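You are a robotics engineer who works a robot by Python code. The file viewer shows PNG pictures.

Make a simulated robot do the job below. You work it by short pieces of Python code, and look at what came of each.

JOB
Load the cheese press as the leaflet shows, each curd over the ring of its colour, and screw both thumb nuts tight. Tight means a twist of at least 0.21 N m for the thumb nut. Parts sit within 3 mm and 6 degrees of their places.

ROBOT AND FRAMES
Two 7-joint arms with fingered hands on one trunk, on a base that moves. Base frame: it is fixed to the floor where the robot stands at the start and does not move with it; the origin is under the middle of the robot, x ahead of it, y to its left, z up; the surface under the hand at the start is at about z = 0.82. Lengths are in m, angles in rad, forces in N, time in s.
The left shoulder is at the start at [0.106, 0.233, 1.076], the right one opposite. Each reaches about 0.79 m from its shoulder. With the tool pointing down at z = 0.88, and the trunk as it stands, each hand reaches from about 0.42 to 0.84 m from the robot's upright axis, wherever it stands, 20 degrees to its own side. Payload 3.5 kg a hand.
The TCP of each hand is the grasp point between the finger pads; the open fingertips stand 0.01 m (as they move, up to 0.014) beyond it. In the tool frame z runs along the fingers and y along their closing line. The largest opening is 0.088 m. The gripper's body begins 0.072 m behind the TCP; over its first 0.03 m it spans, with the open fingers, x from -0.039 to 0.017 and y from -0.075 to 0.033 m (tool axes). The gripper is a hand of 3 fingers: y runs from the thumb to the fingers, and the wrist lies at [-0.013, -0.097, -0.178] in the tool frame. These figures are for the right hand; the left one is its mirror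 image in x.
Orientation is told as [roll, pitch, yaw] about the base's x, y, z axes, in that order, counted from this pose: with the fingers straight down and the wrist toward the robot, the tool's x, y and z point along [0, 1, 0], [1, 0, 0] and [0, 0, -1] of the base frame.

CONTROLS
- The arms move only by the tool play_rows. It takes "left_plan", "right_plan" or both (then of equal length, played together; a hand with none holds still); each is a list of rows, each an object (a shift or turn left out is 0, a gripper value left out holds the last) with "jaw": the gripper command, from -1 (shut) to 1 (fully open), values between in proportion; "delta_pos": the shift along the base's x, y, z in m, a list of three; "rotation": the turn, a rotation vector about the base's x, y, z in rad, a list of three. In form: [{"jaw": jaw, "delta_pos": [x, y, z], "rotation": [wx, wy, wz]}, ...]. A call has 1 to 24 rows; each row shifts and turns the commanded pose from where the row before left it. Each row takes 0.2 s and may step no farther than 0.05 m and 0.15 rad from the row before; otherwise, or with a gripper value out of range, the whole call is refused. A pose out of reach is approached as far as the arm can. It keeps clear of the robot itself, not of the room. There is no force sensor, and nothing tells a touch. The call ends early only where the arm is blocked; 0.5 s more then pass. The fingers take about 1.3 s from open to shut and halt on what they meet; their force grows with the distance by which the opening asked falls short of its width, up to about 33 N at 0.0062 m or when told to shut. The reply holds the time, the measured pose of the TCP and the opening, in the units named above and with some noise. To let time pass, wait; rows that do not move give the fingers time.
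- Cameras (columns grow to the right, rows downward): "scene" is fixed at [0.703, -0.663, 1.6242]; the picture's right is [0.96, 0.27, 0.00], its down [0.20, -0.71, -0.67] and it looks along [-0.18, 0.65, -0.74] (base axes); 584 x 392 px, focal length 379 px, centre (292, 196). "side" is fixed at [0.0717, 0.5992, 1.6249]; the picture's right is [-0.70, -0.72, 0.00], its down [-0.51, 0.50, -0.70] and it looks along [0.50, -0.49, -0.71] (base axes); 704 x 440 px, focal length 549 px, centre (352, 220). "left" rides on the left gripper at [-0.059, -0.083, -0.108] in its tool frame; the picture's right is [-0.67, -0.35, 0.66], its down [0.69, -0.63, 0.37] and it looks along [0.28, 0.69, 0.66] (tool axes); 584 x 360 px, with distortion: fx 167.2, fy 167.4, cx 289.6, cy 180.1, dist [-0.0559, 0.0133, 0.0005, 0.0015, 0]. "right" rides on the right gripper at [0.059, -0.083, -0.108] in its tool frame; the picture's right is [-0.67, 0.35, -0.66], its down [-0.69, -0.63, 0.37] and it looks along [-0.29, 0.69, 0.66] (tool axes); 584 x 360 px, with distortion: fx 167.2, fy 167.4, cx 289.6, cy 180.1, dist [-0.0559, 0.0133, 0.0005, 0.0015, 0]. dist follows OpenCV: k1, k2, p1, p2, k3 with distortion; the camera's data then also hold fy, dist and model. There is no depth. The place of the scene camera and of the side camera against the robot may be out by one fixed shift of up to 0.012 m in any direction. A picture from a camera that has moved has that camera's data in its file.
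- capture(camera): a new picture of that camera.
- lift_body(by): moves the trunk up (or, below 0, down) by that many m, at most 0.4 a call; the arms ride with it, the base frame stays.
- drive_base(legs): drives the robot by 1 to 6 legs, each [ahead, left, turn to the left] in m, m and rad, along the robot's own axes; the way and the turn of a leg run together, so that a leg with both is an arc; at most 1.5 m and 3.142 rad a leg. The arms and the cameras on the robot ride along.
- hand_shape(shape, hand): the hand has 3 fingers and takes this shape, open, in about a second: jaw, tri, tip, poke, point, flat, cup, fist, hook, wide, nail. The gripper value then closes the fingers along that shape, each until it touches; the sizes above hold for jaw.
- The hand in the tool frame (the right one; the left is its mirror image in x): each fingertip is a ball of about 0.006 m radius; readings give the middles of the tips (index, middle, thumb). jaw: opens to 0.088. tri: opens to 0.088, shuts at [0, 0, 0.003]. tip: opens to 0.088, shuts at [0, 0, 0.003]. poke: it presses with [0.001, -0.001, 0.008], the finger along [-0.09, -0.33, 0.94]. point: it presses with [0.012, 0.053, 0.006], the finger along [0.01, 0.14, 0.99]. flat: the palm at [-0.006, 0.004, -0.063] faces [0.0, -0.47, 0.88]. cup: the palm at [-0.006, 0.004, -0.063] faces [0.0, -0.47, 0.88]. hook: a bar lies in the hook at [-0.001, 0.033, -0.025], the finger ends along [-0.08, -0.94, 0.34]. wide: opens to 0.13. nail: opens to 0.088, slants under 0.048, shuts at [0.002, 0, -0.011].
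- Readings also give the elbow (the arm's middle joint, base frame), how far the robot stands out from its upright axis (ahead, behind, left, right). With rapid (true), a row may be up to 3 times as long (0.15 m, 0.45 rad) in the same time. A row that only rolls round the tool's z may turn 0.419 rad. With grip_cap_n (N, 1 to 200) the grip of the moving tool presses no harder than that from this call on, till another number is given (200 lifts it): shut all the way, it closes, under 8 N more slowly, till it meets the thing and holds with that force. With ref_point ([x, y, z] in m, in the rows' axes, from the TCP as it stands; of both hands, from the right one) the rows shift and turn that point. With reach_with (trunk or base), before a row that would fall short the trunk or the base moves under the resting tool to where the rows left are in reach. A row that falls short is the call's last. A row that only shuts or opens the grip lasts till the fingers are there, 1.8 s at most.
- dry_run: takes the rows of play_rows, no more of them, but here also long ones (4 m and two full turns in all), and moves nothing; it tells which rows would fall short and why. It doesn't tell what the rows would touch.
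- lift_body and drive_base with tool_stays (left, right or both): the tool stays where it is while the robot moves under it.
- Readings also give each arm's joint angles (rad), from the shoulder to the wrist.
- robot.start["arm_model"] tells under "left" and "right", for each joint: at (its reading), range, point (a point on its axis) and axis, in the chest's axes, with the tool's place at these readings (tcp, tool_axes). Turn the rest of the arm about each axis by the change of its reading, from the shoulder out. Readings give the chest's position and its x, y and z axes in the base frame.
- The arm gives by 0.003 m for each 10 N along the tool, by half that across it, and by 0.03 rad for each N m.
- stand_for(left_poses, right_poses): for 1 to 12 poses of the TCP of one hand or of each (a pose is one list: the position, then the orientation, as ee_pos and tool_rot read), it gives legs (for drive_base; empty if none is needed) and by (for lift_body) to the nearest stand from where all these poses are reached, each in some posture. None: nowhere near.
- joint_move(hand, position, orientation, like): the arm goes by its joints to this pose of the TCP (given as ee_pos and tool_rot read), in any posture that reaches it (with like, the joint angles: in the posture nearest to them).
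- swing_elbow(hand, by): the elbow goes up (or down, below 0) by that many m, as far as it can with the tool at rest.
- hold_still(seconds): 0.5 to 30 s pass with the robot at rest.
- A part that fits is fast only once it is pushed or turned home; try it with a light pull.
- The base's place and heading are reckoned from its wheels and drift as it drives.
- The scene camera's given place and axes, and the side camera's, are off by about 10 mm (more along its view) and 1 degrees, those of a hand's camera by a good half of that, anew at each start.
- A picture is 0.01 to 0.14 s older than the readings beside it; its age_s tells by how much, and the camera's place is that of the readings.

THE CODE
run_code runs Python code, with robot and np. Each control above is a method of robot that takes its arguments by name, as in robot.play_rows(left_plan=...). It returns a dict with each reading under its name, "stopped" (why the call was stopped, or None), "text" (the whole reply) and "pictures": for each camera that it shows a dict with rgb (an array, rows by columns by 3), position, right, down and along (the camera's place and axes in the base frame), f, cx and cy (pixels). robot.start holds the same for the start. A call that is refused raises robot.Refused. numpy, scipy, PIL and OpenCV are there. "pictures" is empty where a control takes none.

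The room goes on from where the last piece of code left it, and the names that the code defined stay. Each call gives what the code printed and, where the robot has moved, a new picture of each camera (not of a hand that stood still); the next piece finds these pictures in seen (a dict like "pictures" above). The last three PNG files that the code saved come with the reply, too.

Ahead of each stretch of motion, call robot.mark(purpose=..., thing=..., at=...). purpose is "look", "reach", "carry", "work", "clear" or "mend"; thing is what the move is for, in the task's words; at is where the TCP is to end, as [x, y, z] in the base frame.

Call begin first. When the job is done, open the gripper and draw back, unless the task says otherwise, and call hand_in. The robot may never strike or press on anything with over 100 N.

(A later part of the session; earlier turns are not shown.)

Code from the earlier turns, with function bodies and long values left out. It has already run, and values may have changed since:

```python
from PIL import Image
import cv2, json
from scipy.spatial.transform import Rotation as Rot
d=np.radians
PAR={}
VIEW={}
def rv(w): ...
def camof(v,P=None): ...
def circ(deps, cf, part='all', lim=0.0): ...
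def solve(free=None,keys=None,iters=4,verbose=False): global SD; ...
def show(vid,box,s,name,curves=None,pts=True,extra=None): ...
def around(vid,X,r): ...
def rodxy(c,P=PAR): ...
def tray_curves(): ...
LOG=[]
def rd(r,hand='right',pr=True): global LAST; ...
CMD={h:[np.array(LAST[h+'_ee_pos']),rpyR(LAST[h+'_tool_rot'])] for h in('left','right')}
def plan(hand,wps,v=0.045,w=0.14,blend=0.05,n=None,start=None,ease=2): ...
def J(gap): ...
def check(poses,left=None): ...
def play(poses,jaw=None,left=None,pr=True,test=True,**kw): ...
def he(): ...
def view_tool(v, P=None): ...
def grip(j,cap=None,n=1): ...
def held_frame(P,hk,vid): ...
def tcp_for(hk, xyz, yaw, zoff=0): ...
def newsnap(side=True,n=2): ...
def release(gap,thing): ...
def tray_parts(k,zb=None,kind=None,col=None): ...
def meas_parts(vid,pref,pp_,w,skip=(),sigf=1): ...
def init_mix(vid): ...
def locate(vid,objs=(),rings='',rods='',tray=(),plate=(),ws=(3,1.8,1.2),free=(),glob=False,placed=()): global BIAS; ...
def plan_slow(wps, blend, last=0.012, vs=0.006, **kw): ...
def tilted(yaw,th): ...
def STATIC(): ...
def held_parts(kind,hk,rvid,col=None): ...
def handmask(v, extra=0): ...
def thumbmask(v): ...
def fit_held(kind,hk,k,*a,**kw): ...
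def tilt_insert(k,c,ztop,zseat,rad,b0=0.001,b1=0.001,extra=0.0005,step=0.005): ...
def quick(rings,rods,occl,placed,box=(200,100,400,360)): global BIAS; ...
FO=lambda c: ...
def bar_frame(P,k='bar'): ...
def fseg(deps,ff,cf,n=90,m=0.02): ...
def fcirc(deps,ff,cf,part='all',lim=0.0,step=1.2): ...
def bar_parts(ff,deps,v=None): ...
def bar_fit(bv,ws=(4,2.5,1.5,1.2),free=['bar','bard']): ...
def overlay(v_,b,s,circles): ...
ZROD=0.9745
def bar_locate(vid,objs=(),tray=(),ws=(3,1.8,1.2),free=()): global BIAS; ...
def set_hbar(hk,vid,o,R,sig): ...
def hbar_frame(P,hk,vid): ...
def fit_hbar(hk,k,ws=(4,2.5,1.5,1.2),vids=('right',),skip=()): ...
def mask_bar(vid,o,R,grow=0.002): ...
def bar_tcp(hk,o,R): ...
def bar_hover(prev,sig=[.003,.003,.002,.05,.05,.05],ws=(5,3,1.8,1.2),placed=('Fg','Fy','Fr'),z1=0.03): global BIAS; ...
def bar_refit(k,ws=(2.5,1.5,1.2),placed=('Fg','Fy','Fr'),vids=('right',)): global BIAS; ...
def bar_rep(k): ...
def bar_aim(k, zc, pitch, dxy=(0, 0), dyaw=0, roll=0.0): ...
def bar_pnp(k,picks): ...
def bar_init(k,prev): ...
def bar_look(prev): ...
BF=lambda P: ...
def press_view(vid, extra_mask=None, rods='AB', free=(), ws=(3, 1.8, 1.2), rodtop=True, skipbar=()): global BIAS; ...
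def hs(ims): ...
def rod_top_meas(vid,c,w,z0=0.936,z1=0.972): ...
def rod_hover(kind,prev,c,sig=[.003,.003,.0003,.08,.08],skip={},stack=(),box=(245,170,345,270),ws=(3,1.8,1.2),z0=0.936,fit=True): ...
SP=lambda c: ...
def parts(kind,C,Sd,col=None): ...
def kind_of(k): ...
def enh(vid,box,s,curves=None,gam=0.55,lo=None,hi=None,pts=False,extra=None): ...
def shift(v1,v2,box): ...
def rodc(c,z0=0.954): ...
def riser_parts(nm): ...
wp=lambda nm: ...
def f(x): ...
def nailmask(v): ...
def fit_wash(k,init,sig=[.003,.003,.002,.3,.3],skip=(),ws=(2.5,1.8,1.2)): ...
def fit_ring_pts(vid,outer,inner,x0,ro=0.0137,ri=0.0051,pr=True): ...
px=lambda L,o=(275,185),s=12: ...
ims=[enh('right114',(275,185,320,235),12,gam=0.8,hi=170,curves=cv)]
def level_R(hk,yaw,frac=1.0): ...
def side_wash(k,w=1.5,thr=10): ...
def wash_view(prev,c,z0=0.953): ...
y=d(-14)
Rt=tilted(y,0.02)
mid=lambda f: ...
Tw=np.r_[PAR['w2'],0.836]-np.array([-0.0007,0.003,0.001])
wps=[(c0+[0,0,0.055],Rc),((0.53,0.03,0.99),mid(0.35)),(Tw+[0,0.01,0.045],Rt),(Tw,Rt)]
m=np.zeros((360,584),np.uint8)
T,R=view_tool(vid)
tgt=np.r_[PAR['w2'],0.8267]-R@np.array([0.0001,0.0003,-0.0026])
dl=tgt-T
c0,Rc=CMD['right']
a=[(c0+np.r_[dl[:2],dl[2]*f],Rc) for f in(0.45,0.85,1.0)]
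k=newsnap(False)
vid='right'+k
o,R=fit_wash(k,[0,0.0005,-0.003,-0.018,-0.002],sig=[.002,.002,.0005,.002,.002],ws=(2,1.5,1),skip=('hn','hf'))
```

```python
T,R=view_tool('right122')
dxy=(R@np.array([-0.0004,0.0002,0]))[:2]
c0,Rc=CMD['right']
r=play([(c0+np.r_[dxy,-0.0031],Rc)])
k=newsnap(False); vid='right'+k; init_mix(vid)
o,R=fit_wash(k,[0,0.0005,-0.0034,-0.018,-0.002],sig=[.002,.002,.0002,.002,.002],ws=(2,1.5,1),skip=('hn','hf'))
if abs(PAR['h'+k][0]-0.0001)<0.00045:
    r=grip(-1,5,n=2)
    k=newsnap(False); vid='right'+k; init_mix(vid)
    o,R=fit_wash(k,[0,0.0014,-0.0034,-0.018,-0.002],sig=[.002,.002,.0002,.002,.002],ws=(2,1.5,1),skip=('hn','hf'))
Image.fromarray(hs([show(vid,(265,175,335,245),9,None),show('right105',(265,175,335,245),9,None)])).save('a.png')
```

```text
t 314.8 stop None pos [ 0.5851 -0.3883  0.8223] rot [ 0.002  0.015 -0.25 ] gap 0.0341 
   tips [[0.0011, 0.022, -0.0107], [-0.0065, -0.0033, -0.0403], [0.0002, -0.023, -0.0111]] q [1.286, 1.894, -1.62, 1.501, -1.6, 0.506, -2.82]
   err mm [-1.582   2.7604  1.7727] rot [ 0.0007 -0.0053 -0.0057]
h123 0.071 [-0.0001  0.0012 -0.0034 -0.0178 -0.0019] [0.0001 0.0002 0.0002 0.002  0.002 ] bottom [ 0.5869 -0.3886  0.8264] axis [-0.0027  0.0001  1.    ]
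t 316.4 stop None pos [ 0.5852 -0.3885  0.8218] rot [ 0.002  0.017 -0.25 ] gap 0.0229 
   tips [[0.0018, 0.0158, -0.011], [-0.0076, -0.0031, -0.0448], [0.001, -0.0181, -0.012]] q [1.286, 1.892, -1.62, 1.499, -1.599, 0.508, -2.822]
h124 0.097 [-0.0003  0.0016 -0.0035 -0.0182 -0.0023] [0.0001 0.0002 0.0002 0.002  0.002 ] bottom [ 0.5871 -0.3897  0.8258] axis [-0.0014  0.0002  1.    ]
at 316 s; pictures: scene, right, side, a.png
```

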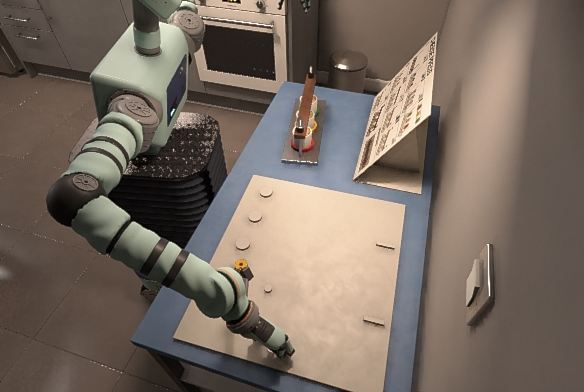

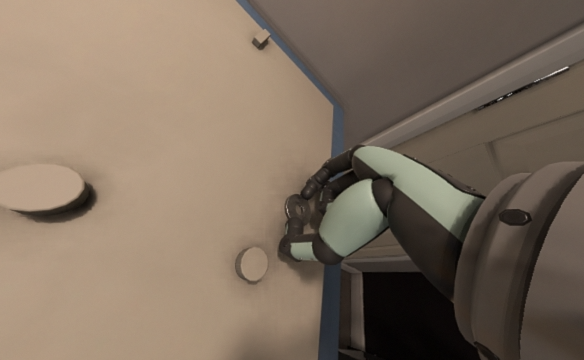

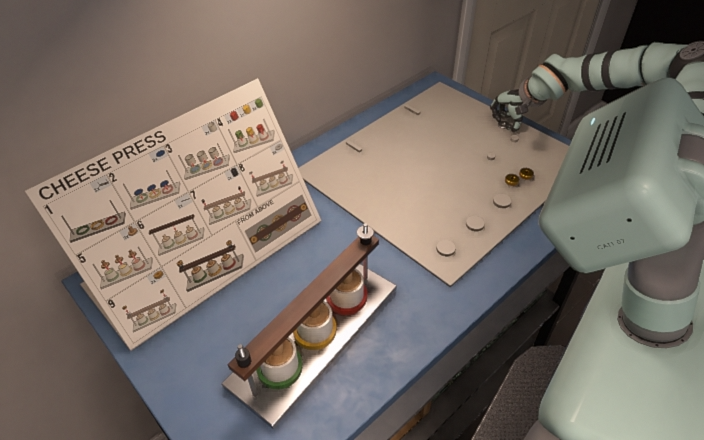

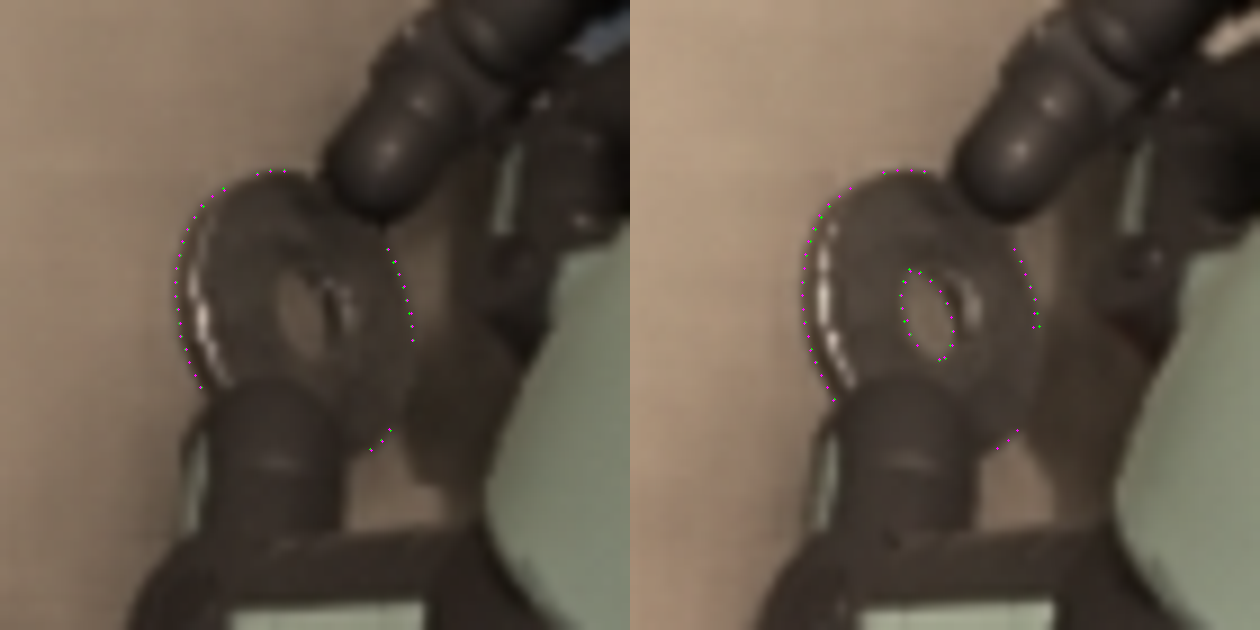

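```python
c0,Rc=CMD['right']
robot.mark(purpose='carry',thing='washer',at=[float(rodxy('B')[0]),float(rodxy('B')[1]),0.952])
r=play([(c0+[0,0,z],Rc) for z in(0.003,0.009,0.016,0.024)])
k=newsnap(False); vid='right'+k; init_mix(vid)
o,R=fit_wash(k,[-0.0003,0.001,-0.003,0,-0.05],sig=[.002,.0005,.0005,.03,.2],ws=(2,1.5,1),skip=('hn','hf'))
Image.fromarray(hs([enh(v_,(275,185,320,235),12,gam=0.8,hi=170,pts=p_) for v_,p_ in((vid,True),('right124',False),('right106',False))])).save('a.png'); print(k)
```

```text
t 317.7 stop None pos [ 0.5856 -0.3877  0.8436] rot [ 0.002  0.02  -0.251] gap 0.0217 
   tips [[0.0018, 0.0158, -0.011], [-0.0069, -0.0019, -0.0478], [0.0008, -0.0175, -0.011]] q [1.311, 1.925, -1.583, 1.511, -1.593, 0.581, -2.876]
   err mm [-1.082   3.3604 -0.9273] rot [ 0.0019 -0.0005 -0.0067]
h125 0.233 [-0.0007  0.0016 -0.0028  0.1148 -0.0315] [0.0002 0.0003 0.0003 0.0162 0.0183] bottom [ 0.5875 -0.3889  0.8465] axis [ 0.1373 -0.004   0.9905]
125
at 318 s; pictures: scene, right, side, a.png
```

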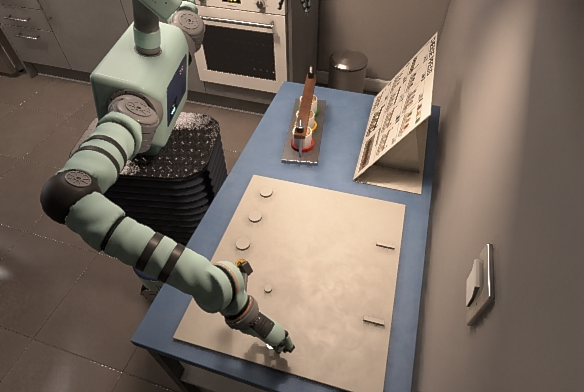

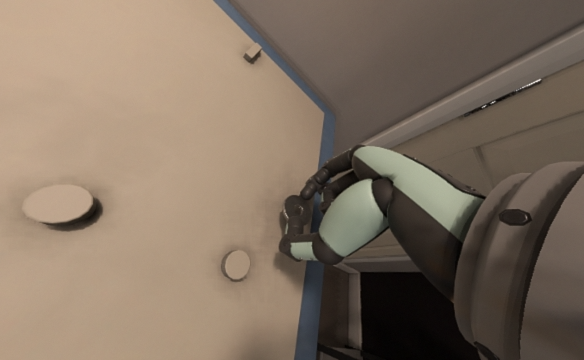

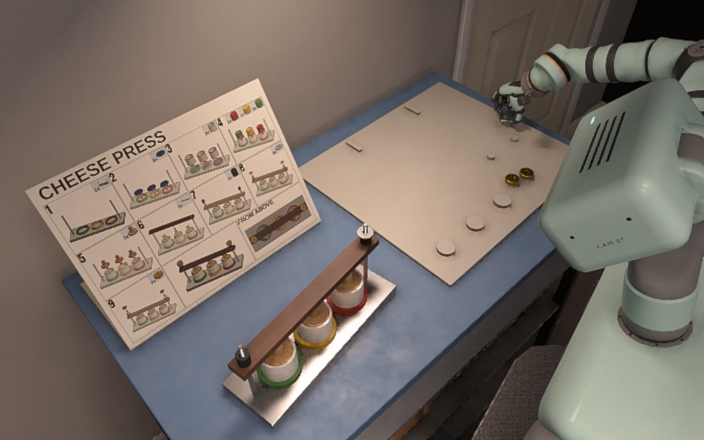

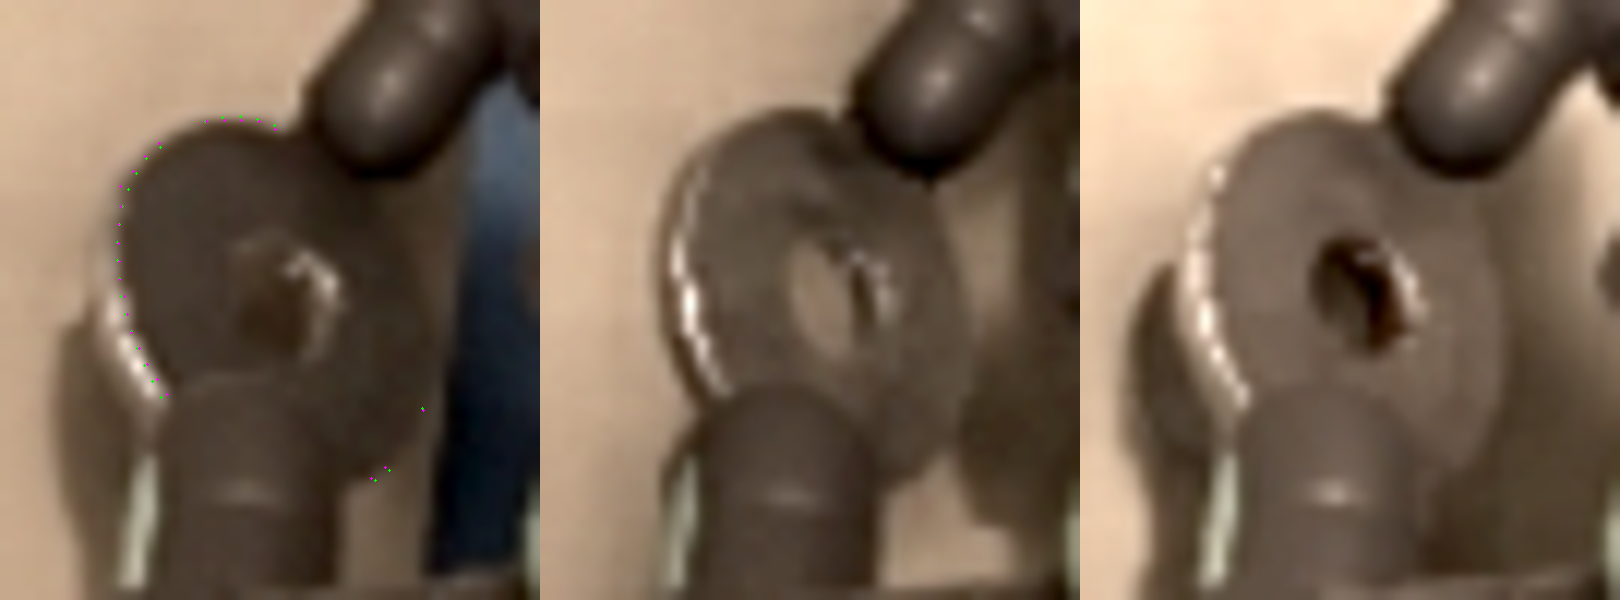

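```python
PAR['h125'][:]=[-0.0006,0.001,-0.003,0.0,-0.14]
c0,Rc=CMD['right']
RB=tilted(d(25),0.0)
R1=tilted(d(5),0.01)
a=plan('right',[((0.588,-0.34,0.868),tilted(d(-12),0.02)),((0.59,-0.05,0.885),tilted(d(3),0.01)),((0.59,0.0,0.905),R1)],v=0.03,blend=[0.04,0.03],ease=4)
print(len(a)); r=play(a)
k=newsnap(False); vid='right'+k; init_mix(vid)
Image.fromarray(hs([enh(v_,(275,185,320,235),12,gam=0.8,hi=170,pts=False) for v_ in(vid,'right125','right116')])).save('a.png'); print(k)
```

```text
18
t 322.4 stop None pos [0.5894 0.003  0.9062] rot [0.006 0.007 0.08 ] gap 0.0203 
   tips [[0.002, 0.0156, -0.01], [-0.0069, -0.0019, -0.0478], [0.0008, -0.0175, -0.011]] q [1.679, 1.44, -1.377, 2.079, -2.433, 1.377, -2.25]
   err mm [-0.6  3.   1.2] rot [ 0.0062 -0.0025 -0.0073]
126
at 322 s; pictures: scene, right, side, a.png
```

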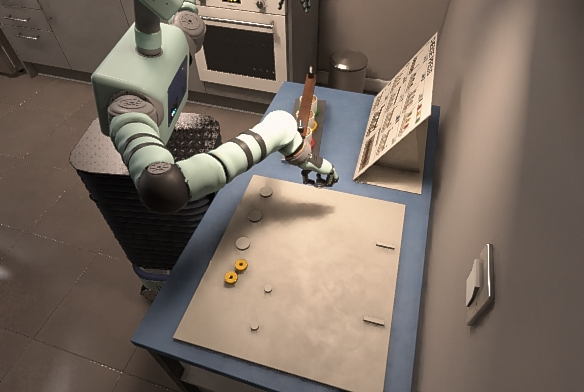

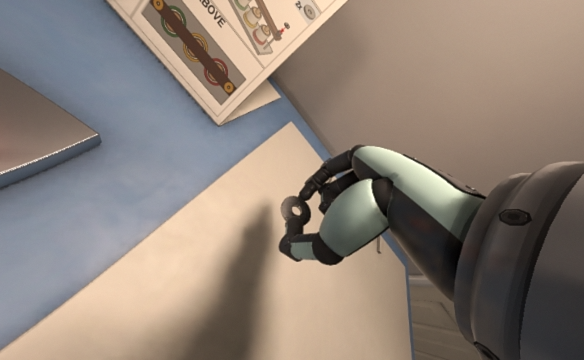

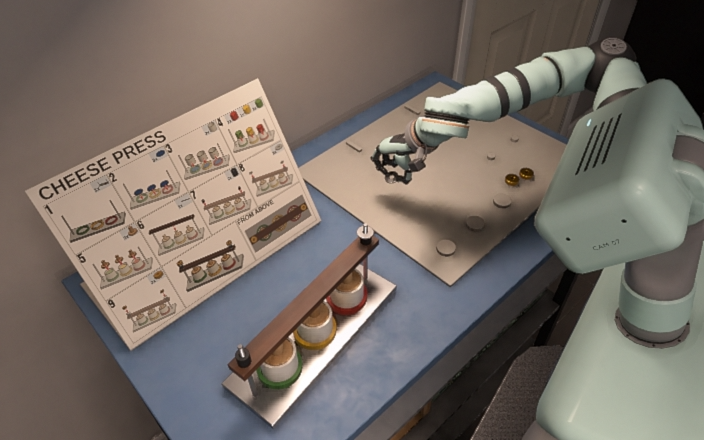

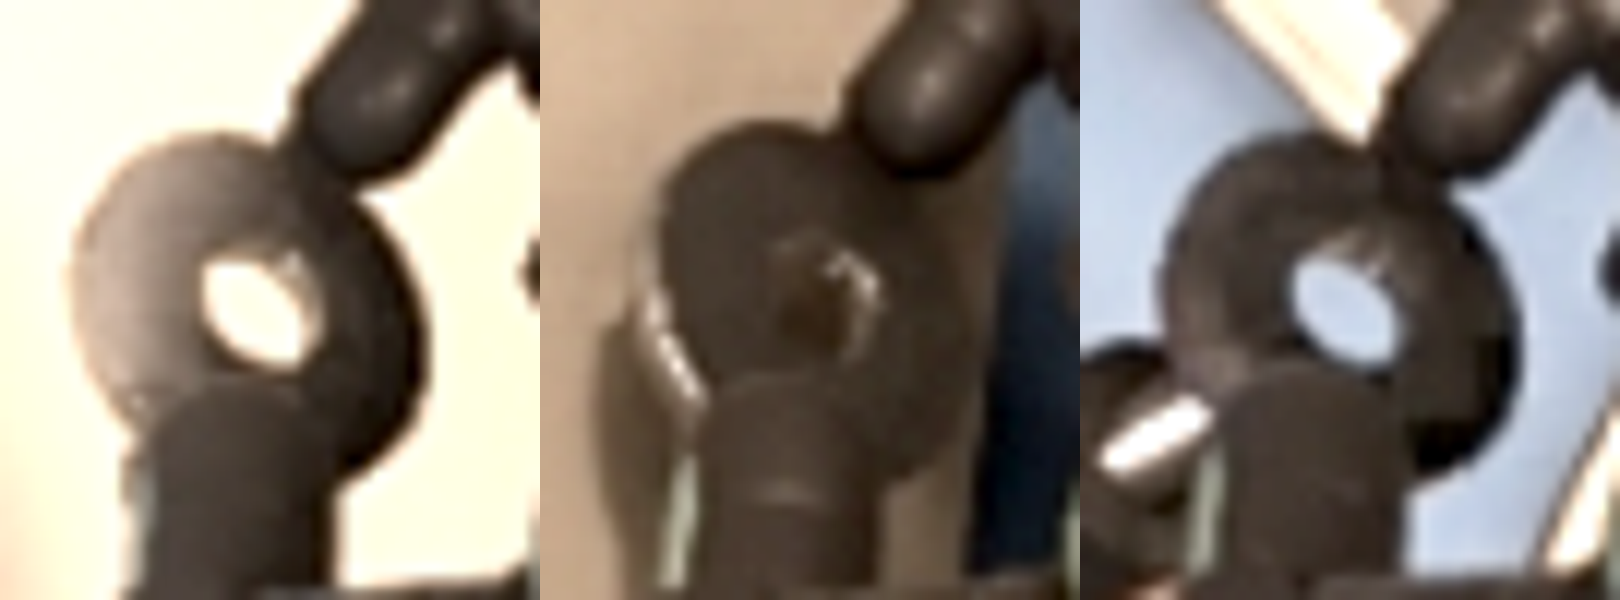

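```python
o,R=fit_wash('126',[-0.0003,0.0007,-0.0026,0,-0.32],sig=[.002,.0005,.0005,.03,.2],ws=(2,1.5,1))
o,R=fit_wash('116',[-0.0003,0.0007,-0.0026,0,-0.32],sig=[.002,.0005,.0005,.03,.2],ws=(2,1.5,1))
Image.fromarray(hs([enh(v_,(275,185,320,235),12,gam=0.8,hi=220,pts=True) for v_ in('right126','right116')])).save('a.png')
print([ (l['time_s'],l['right_finger_gap']) for l in LOG[-16:]])
```

```text
h126 0.093 [-0.0002  0.0004 -0.002   0.0209 -0.2875] [0.0002 0.0003 0.0003 0.0133 0.0169] bottom [0.5905 0.0027 0.9079] axis [0.0049 0.2775 0.9607]
h116 0.155 [-0.0006  0.0006 -0.0026  0.0095 -0.3145] [0.0002 0.0002 0.0003 0.0134 0.0163] bottom [0.4964 0.1733 0.9801] axis [-0.0424  0.1625  0.9858]
[(294.8, 0.0345), (295.2, 0.0346), (296.8, 0.0227), (298.0, 0.0217), (303.5, 0.0207), (304.4, 0.0207), (305.4, 0.0206), (306.6, 0.0207), (307.1, 0.0207), (308.6, 0.0376), (313.3, 0.0378), (314.2, 0.0333), (314.8, 0.0341), (316.4, 0.0229), (317.7, 0.0217), (322.4, 0.0203)]
at 322 s; pictures: a.png
```

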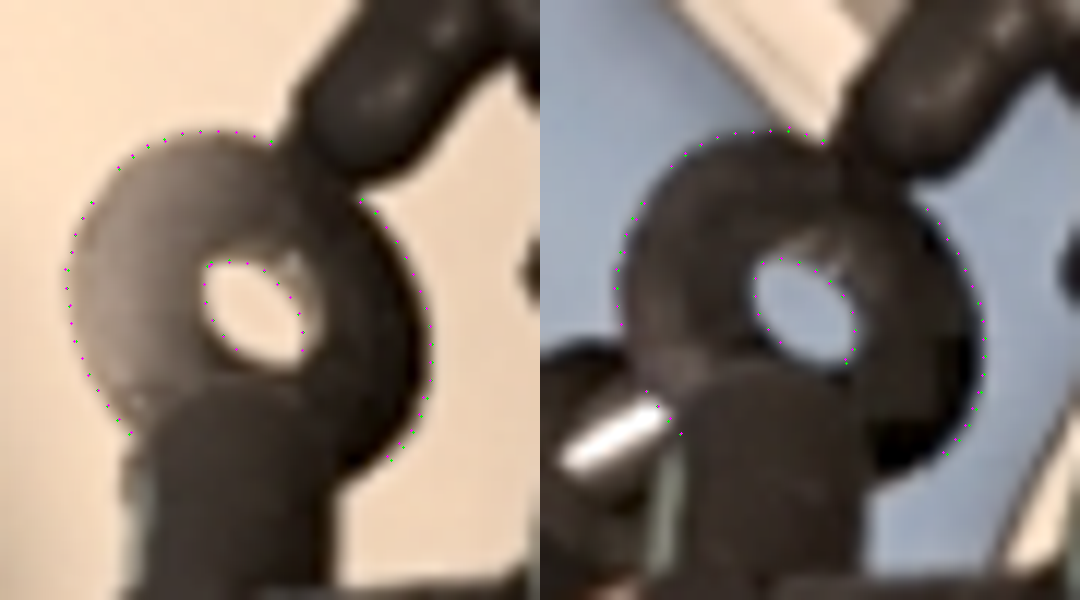

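```python
r=rd(robot.hold_still(seconds=1.0))
k=newsnap(False); vid='right'+k; init_mix(vid)
o,R=fit_wash(k,[-0.0003,0.0007,-0.0026,0,-0.32],sig=[.002,.0005,.0005,.03,.2],ws=(2,1.5,1))
A=VIEW[vid]['rgb'].astype(float); B=VIEW['right126']['rgb'].astype(float)
df=np.clip(128+4*(A-B),0,255).astype(np.uint8)[185:235,275:320]
Image.fromarray(hs([enh(vid,(275,185,320,235),12,gam=0.8,hi=220,pts=True),np.array(Image.fromarray(df).resize((540,600),Image.BICUBIC))])).save('a.png')
```

```text
t 323.4 stop None pos [0.5893 0.0029 0.9062] rot [0.006 0.007 0.08 ] gap 0.0203 
   tips [[0.002, 0.0156, -0.01], [-0.0069, -0.0019, -0.0478], [0.0008, -0.0175, -0.011]] q [1.679, 1.44, -1.377, 2.079, -2.433, 1.377, -2.25]
h127 0.091 [-0.0002  0.0004 -0.002   0.0199 -0.2865] [0.0002 0.0003 0.0003 0.0133 0.0169] bottom [0.5904 0.0025 0.9079] axis [0.0039 0.2765 0.961 ]
at 323 s; pictures: scene, side, a.png
```

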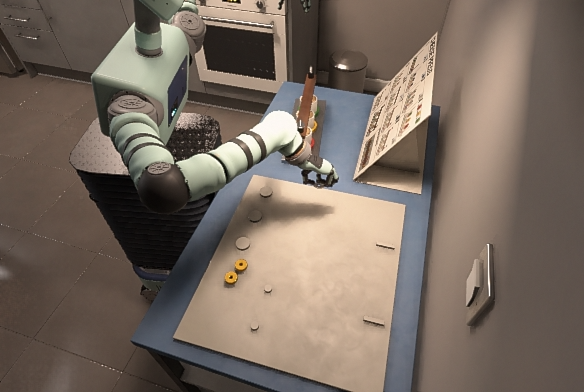

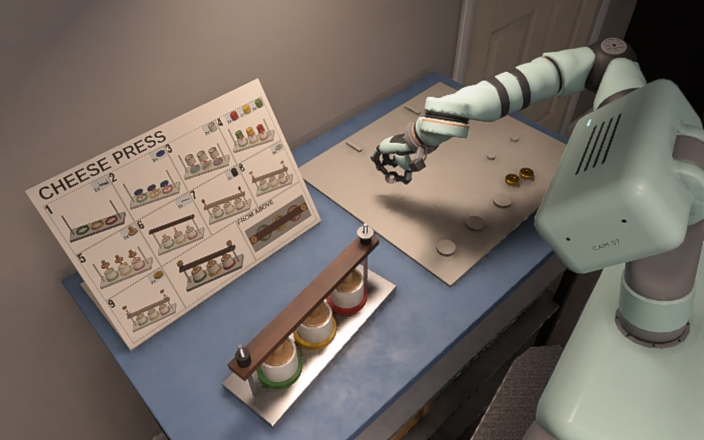

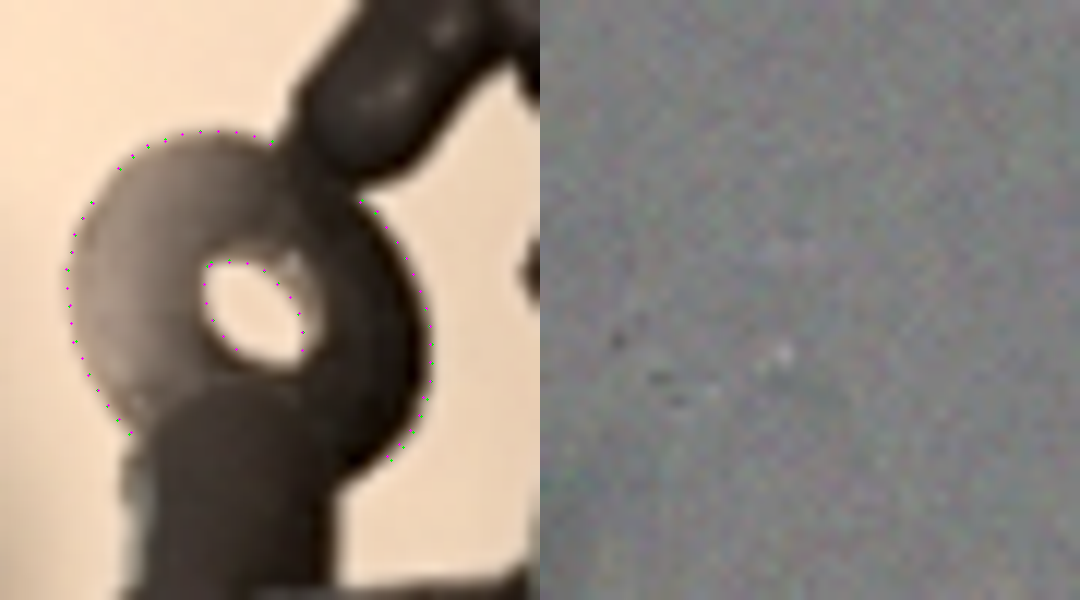

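```python
c0,Rc=CMD['right']
Rt=level_R('h127',d(25),0.7)
print(Rot.from_matrix(Rt).as_euler('xyz'))
T=tcp_for('h127',[*rodxy('B'),ZROD+0.0065],Rt)-np.array([-0.0008,0.0025,0.001])
mid=lambda f: rv(f*Rot.from_matrix(Rt@Rc.T).as_rotvec())@Rc
wps=[((0.585,0.12,0.985),mid(0.3)),((0.53,0.36,1.012),mid(0.85)),(T+[0,0,0.02],Rt),(T,Rt)]
a=plan('right',wps,v=0.031,blend=[0.08,0.06,0.012],ease=4)
print(len(a),check(a))
for p,R in a: print(p,end=' ')
```

```text
[ 0.2005 -0.0138  0.4349]
21 every row is in reach
[0.5898 0.0051 0.9084] [0.5894 0.0152 0.9151] [0.5887 0.0303 0.9252] [0.5879 0.0505 0.9387] [0.5865 0.0761 0.9549] [0.584  0.1031 0.9686] [0.5801 0.1312 0.9795] [0.5751 0.1601 0.9874] [0.5691 0.1893 0.9926] [0.5624 0.2188 0.9961] [0.5556 0.2482 0.9994] [0.5489 0.2776 1.0027] [0.542 0.307 1.006] [0.5331 0.336  1.0082] [0.5209 0.3637 1.0085] [0.5053 0.3897 1.0069] [0.487  0.4137 1.0035] [0.472  0.4326 1.0005] [0.4612 0.446  0.9956] [0.4595 0.4481 0.9842] [0.4595 0.4481 0.9781]
at 323 s; pictures: scene, side
```

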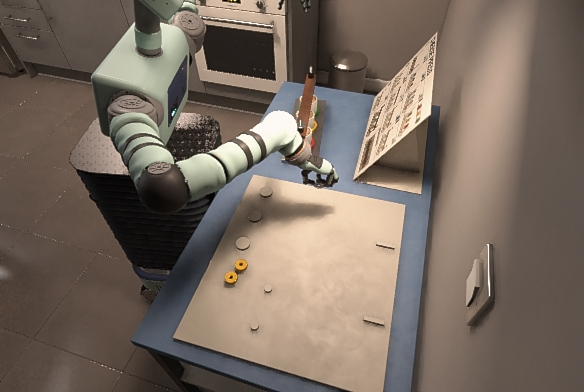

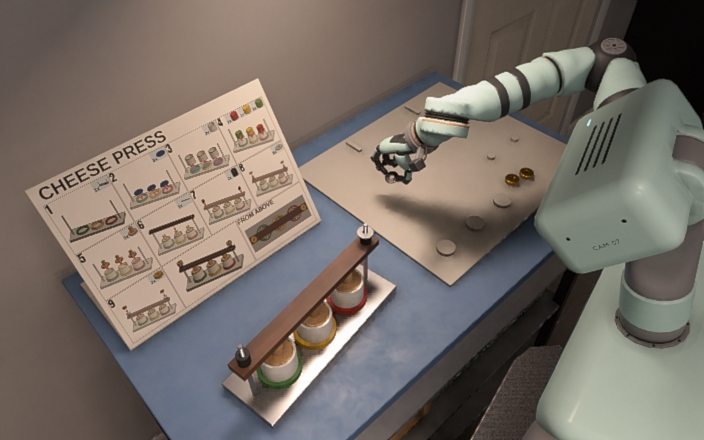

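```python
r=play(a)
k=wash_view('h127','B')
for w in(1.5,1.0):
    side_wash(k,w); e=solve(['h'+k],iters=3)
o,R=held_frame(PAR,'h'+k,'right'+k); print(PAR['h'+k],SD['h'+k],'off',(o[:2]-rodxy('B'))*1000,(o[2]-ZROD)*1000,R[:,2])
```

```text
t 328.5 stop None pos [0.4589 0.4514 0.9786] rot [ 0.208 -0.013  0.428] gap 0.0206 
   tips [[0.0014, 0.0151, -0.0109], [-0.0069, -0.0019, -0.0478], [0.0024, -0.0182, -0.0106]] q [2.056, 0.241, -1.288, 1.367, -2.424, 1.501, -2.096]
   err mm [-0.6452  3.3392  0.5197] rot [ 0.0064  0.0039 -0.0068]
right128 0.114 tcp [0.4589 0.4513 0.9791] [0.0003 0.0003 0.0003] bias [-0.0006  0.0033  0.001   0.0087  0.0031 -0.0085]
h128 0.128 [-0.0002  0.0003 -0.0016 -0.0091 -0.3969] [0.0002 0.0003 0.0004 0.0144 0.0208] bottom [0.4594 0.451  0.9806] axis [-0.0981  0.1598  0.9823]
128 off [0.1044 0.823 ] 6.0825911674009525
[-0.0002  0.0003 -0.0016 -0.014  -0.39  ] [0.0002 0.0003 0.0003 0.0141 0.0199] off [0.1394 0.8005] 6.065254520816965 [-0.0997  0.1517  0.9834]
at 329 s; pictures: scene, right, side, b.png
```

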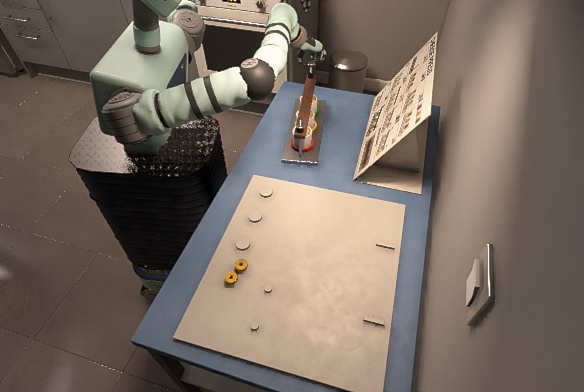

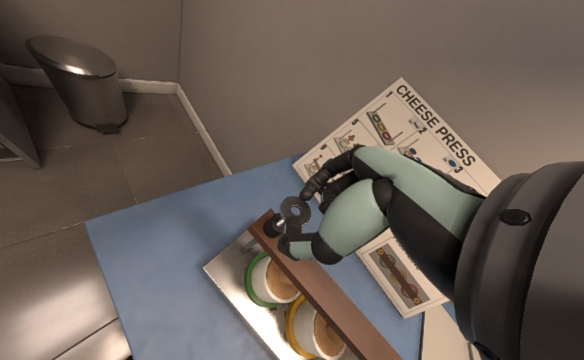

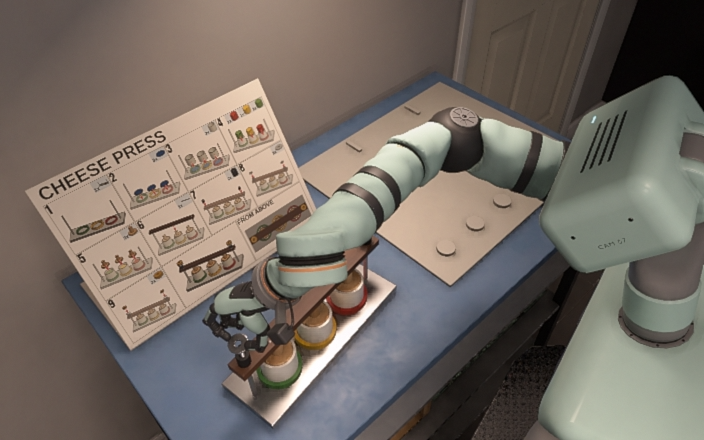

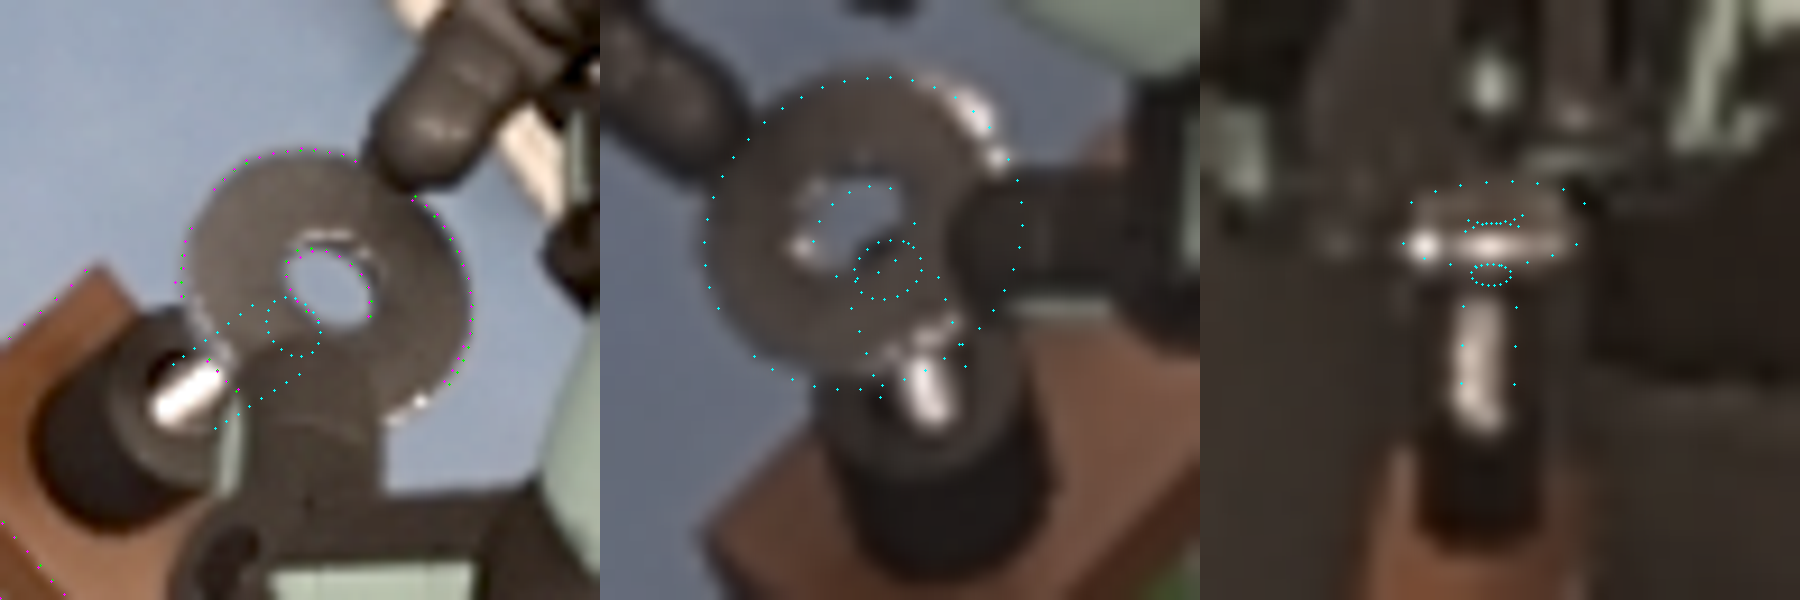

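```python
c0,Rc=CMD['right']
r=play([(c0+[0.0002,-0.0006,-z],Rc) for z in(0.002,0.0045,0.007)])
k=wash_view('h128','B')
```

```text
t 329.4 stop None pos [0.4595 0.4511 0.9723] rot [ 0.207 -0.013  0.427] gap 0.0206 
   tips [[0.0014, 0.0151, -0.0109], [-0.0069, -0.0019, -0.0478], [0.0024, -0.0182, -0.0106]] q [2.044, 0.243, -1.295, 1.379, -2.433, 1.494, -2.082]
   err mm [-0.2452  3.6392  1.2197] rot [ 0.0055  0.0034 -0.0079]
right129 0.106 tcp [0.4587 0.4499 0.9722] [0.0003 0.0003 0.0003] bias [-0.001   0.0024  0.0011  0.0074  0.0035 -0.0086]
h129 0.132 [-0.0003  0.0005 -0.0017 -0.0407 -0.3007] [0.0002 0.0003 0.0004 0.0194 0.0262] bottom [0.4594 0.4494 0.9738] axis [-0.0869  0.0616  0.9943]
129 off [ 0.1221 -0.7531] -0.673539840083337
at 329 s; pictures: scene, right, side, b.png
```

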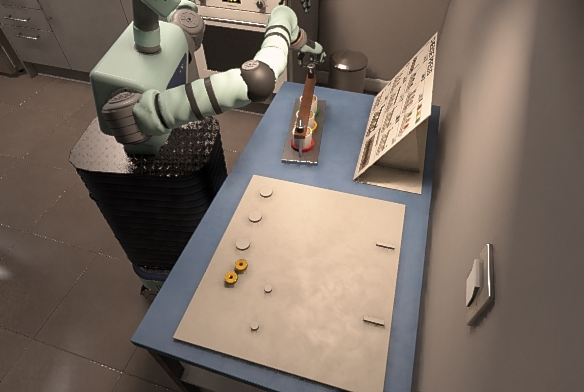

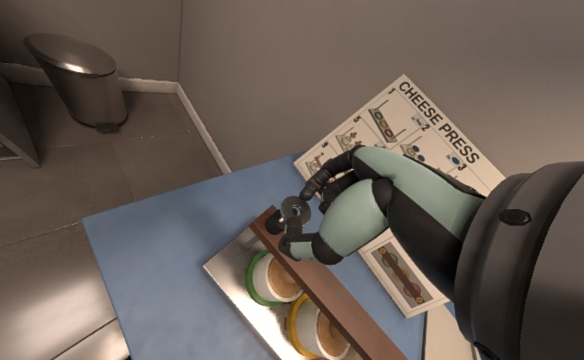

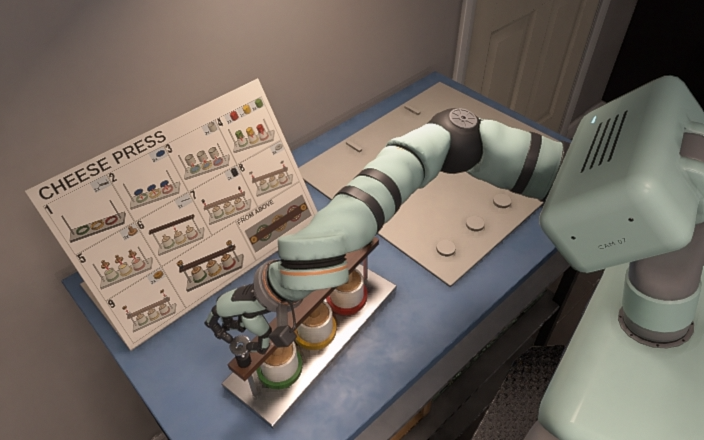

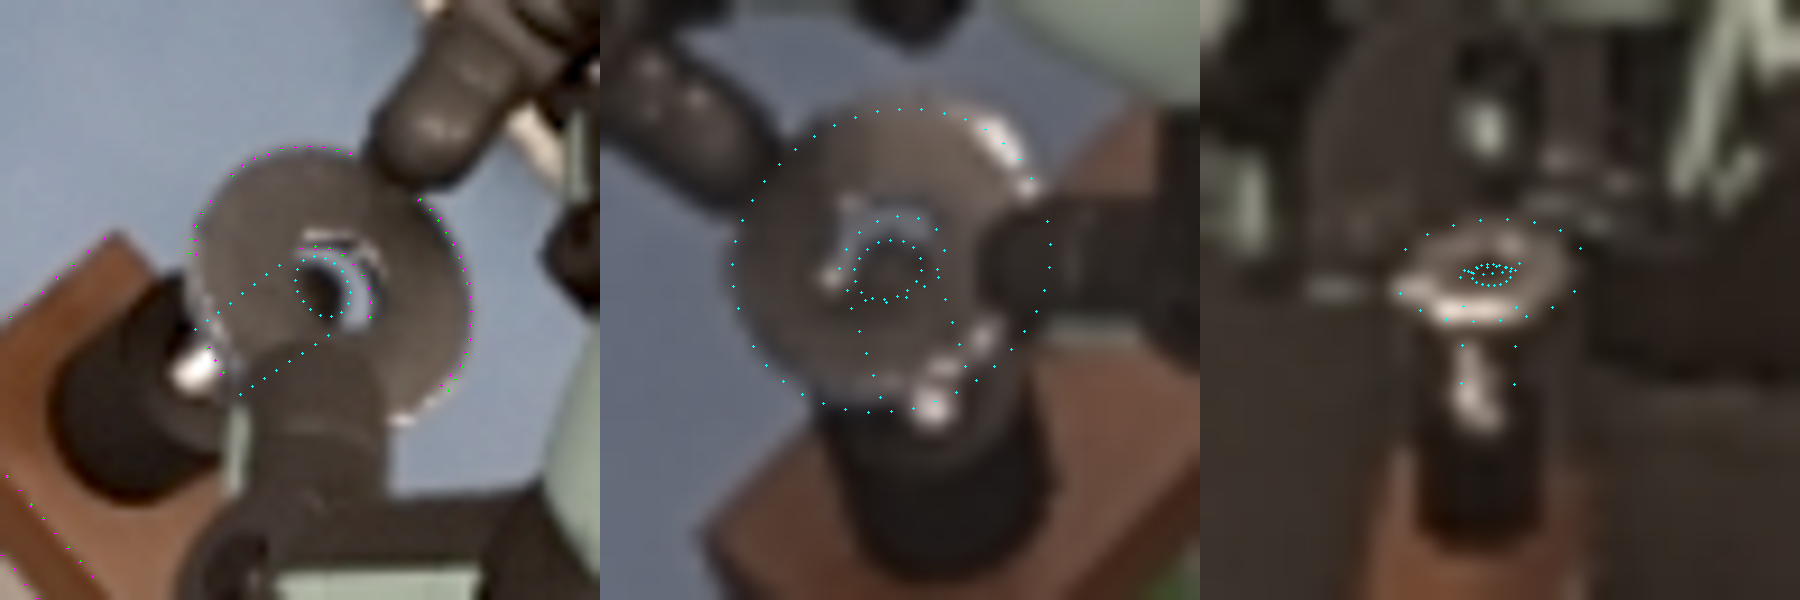

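```python
c0,Rc=CMD['right']
r=play([(c0+[-0.0001,0.0008,-0.0003],Rc),(c0+[-0.0001,0.0008,-0.002],Rc),(c0+[0,0.0009,-0.0045],Rc)])
k=wash_view('h129','B')
```

```text
t 330.5 stop None pos [0.4591 0.4508 0.9674] rot [ 0.207 -0.013  0.427] gap 0.0206 
   tips [[0.0014, 0.0151, -0.0109], [-0.0069, -0.0019, -0.0478], [0.0024, -0.0182, -0.0106]] q [2.037, 0.237, -1.302, 1.377, -2.438, 1.487, -2.075]
   err mm [-0.6452  2.4392  0.8197] rot [ 0.0055  0.0034 -0.0079]
right130 0.116 tcp [0.4586 0.4509 0.9673] [0.0003 0.0002 0.0003] bias [-0.0012  0.0025  0.0007  0.0073  0.0027 -0.0086]
h130 0.181 [-0.0006  0.0006 -0.0016 -0.0387 -0.3392] [0.0002 0.0003 0.0004 0.0178 0.0254] bottom [0.4594 0.4503 0.9687] axis [-0.1015  0.0973  0.9901]
130 off [0.1488 0.0968] -5.771542799401952
at 330 s; pictures: scene, right, side, b.png
```

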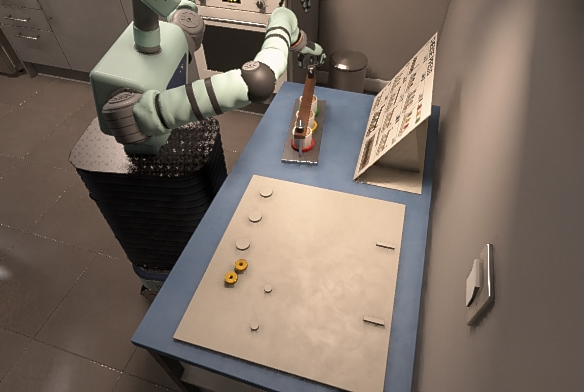

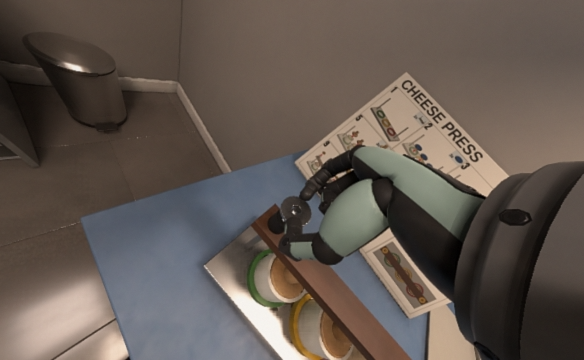

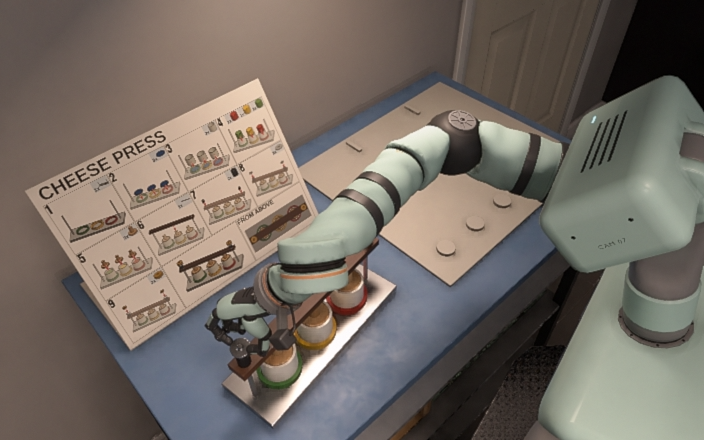

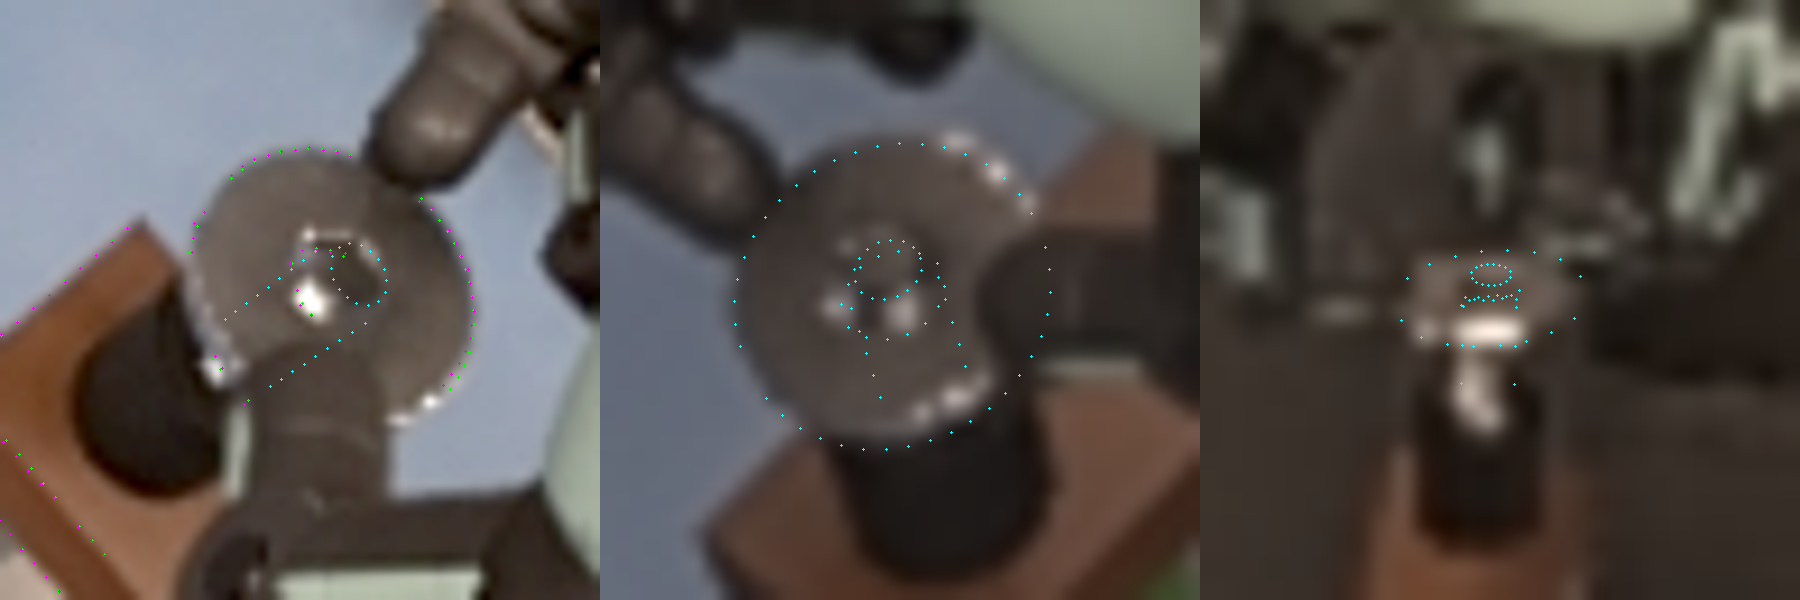

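```python
c0,Rc=CMD['right']
r=play([(c0+[0.0001,0.0002,-z],Rc) for z in(0.003,0.007,0.011,0.014,0.0155)])
r=release(0.038,'washer')
k=newsnap(); vid='right'+k; print(k)
Image.fromarray(hs([enh(vid,(260,180,325,245),600/65,gam=0.7,hi=200)]+[show(cam+k,around(cam+k,np.r_[rodxy('B'),0.96],n),600/(2*n),None,pts=False) for cam,n in(('side',22),('scene',14))])).save('b.png')
ims=[enh(v_,around(v_,np.r_[PAR['nut1']*0.5+PAR['nut2']*0.5,0.835],n),600/(2*n),gam=0.7,hi=230) for v_,n in(('right65',60),('right66',60),('right107',60))]
Image.fromarray(hs(ims)).save('a.png')
```

```text
t 331.9 stop None pos [0.4577 0.4514 0.9528] rot [ 0.21  -0.014  0.426] gap 0.0199 
   tips [[0.0019, 0.0151, -0.0097], [-0.0069, -0.0019, -0.0478], [0.0016, -0.0178, -0.0105]] q [2.014, 0.23, -1.319, 1.384, -2.457, 1.468, -2.051]
   err mm [-2.1452  2.8392  1.7197] rot [ 0.0087  0.0038 -0.0088]
t 333.2 stop None pos [0.458  0.4515 0.9524] rot [ 0.208 -0.013  0.426] gap 0.0382 
   tips [[0.0008, 0.0251, -0.0096], [-0.0072, -0.0033, -0.0401], [0.0014, -0.0262, -0.0112]] q [2.014, 0.23, -1.319, 1.384, -2.459, 1.468, -2.051]
131
Traceback (most recent call last):
  File "code189", line 6, in <module>
    ims=[enh(v_,around(v_,np.r_[PAR['nut1']*0.5+PAR['nut2']*0.5,0.835],n),600/(2*n),gam=0.7,hi=230) for v_,n in(('right65',60),('right66',60),('right107',60))]
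         ~~~^^^^^^^^^^^^^^^^^^^^^^^^^^^^^^^^^^^^^^^^^^^^^^^^^^^^^^^^^^^^^^^^^^^^^^^^^^^^^^^^^^^^^^^
  File "code142", line 2, in enh
    v=VIEW[vid]; keep=v['rgb']; c=keep[box[1]:box[3],box[0]:box[2]].astype(float)
                                  ~~~~^^^^^^^^^^^^^^^^^^^^^^^^^^^^^
TypeError: slice indices must be integers or None or have an __index__ method
at 333 s; pictures: scene, right, side, b.png
```

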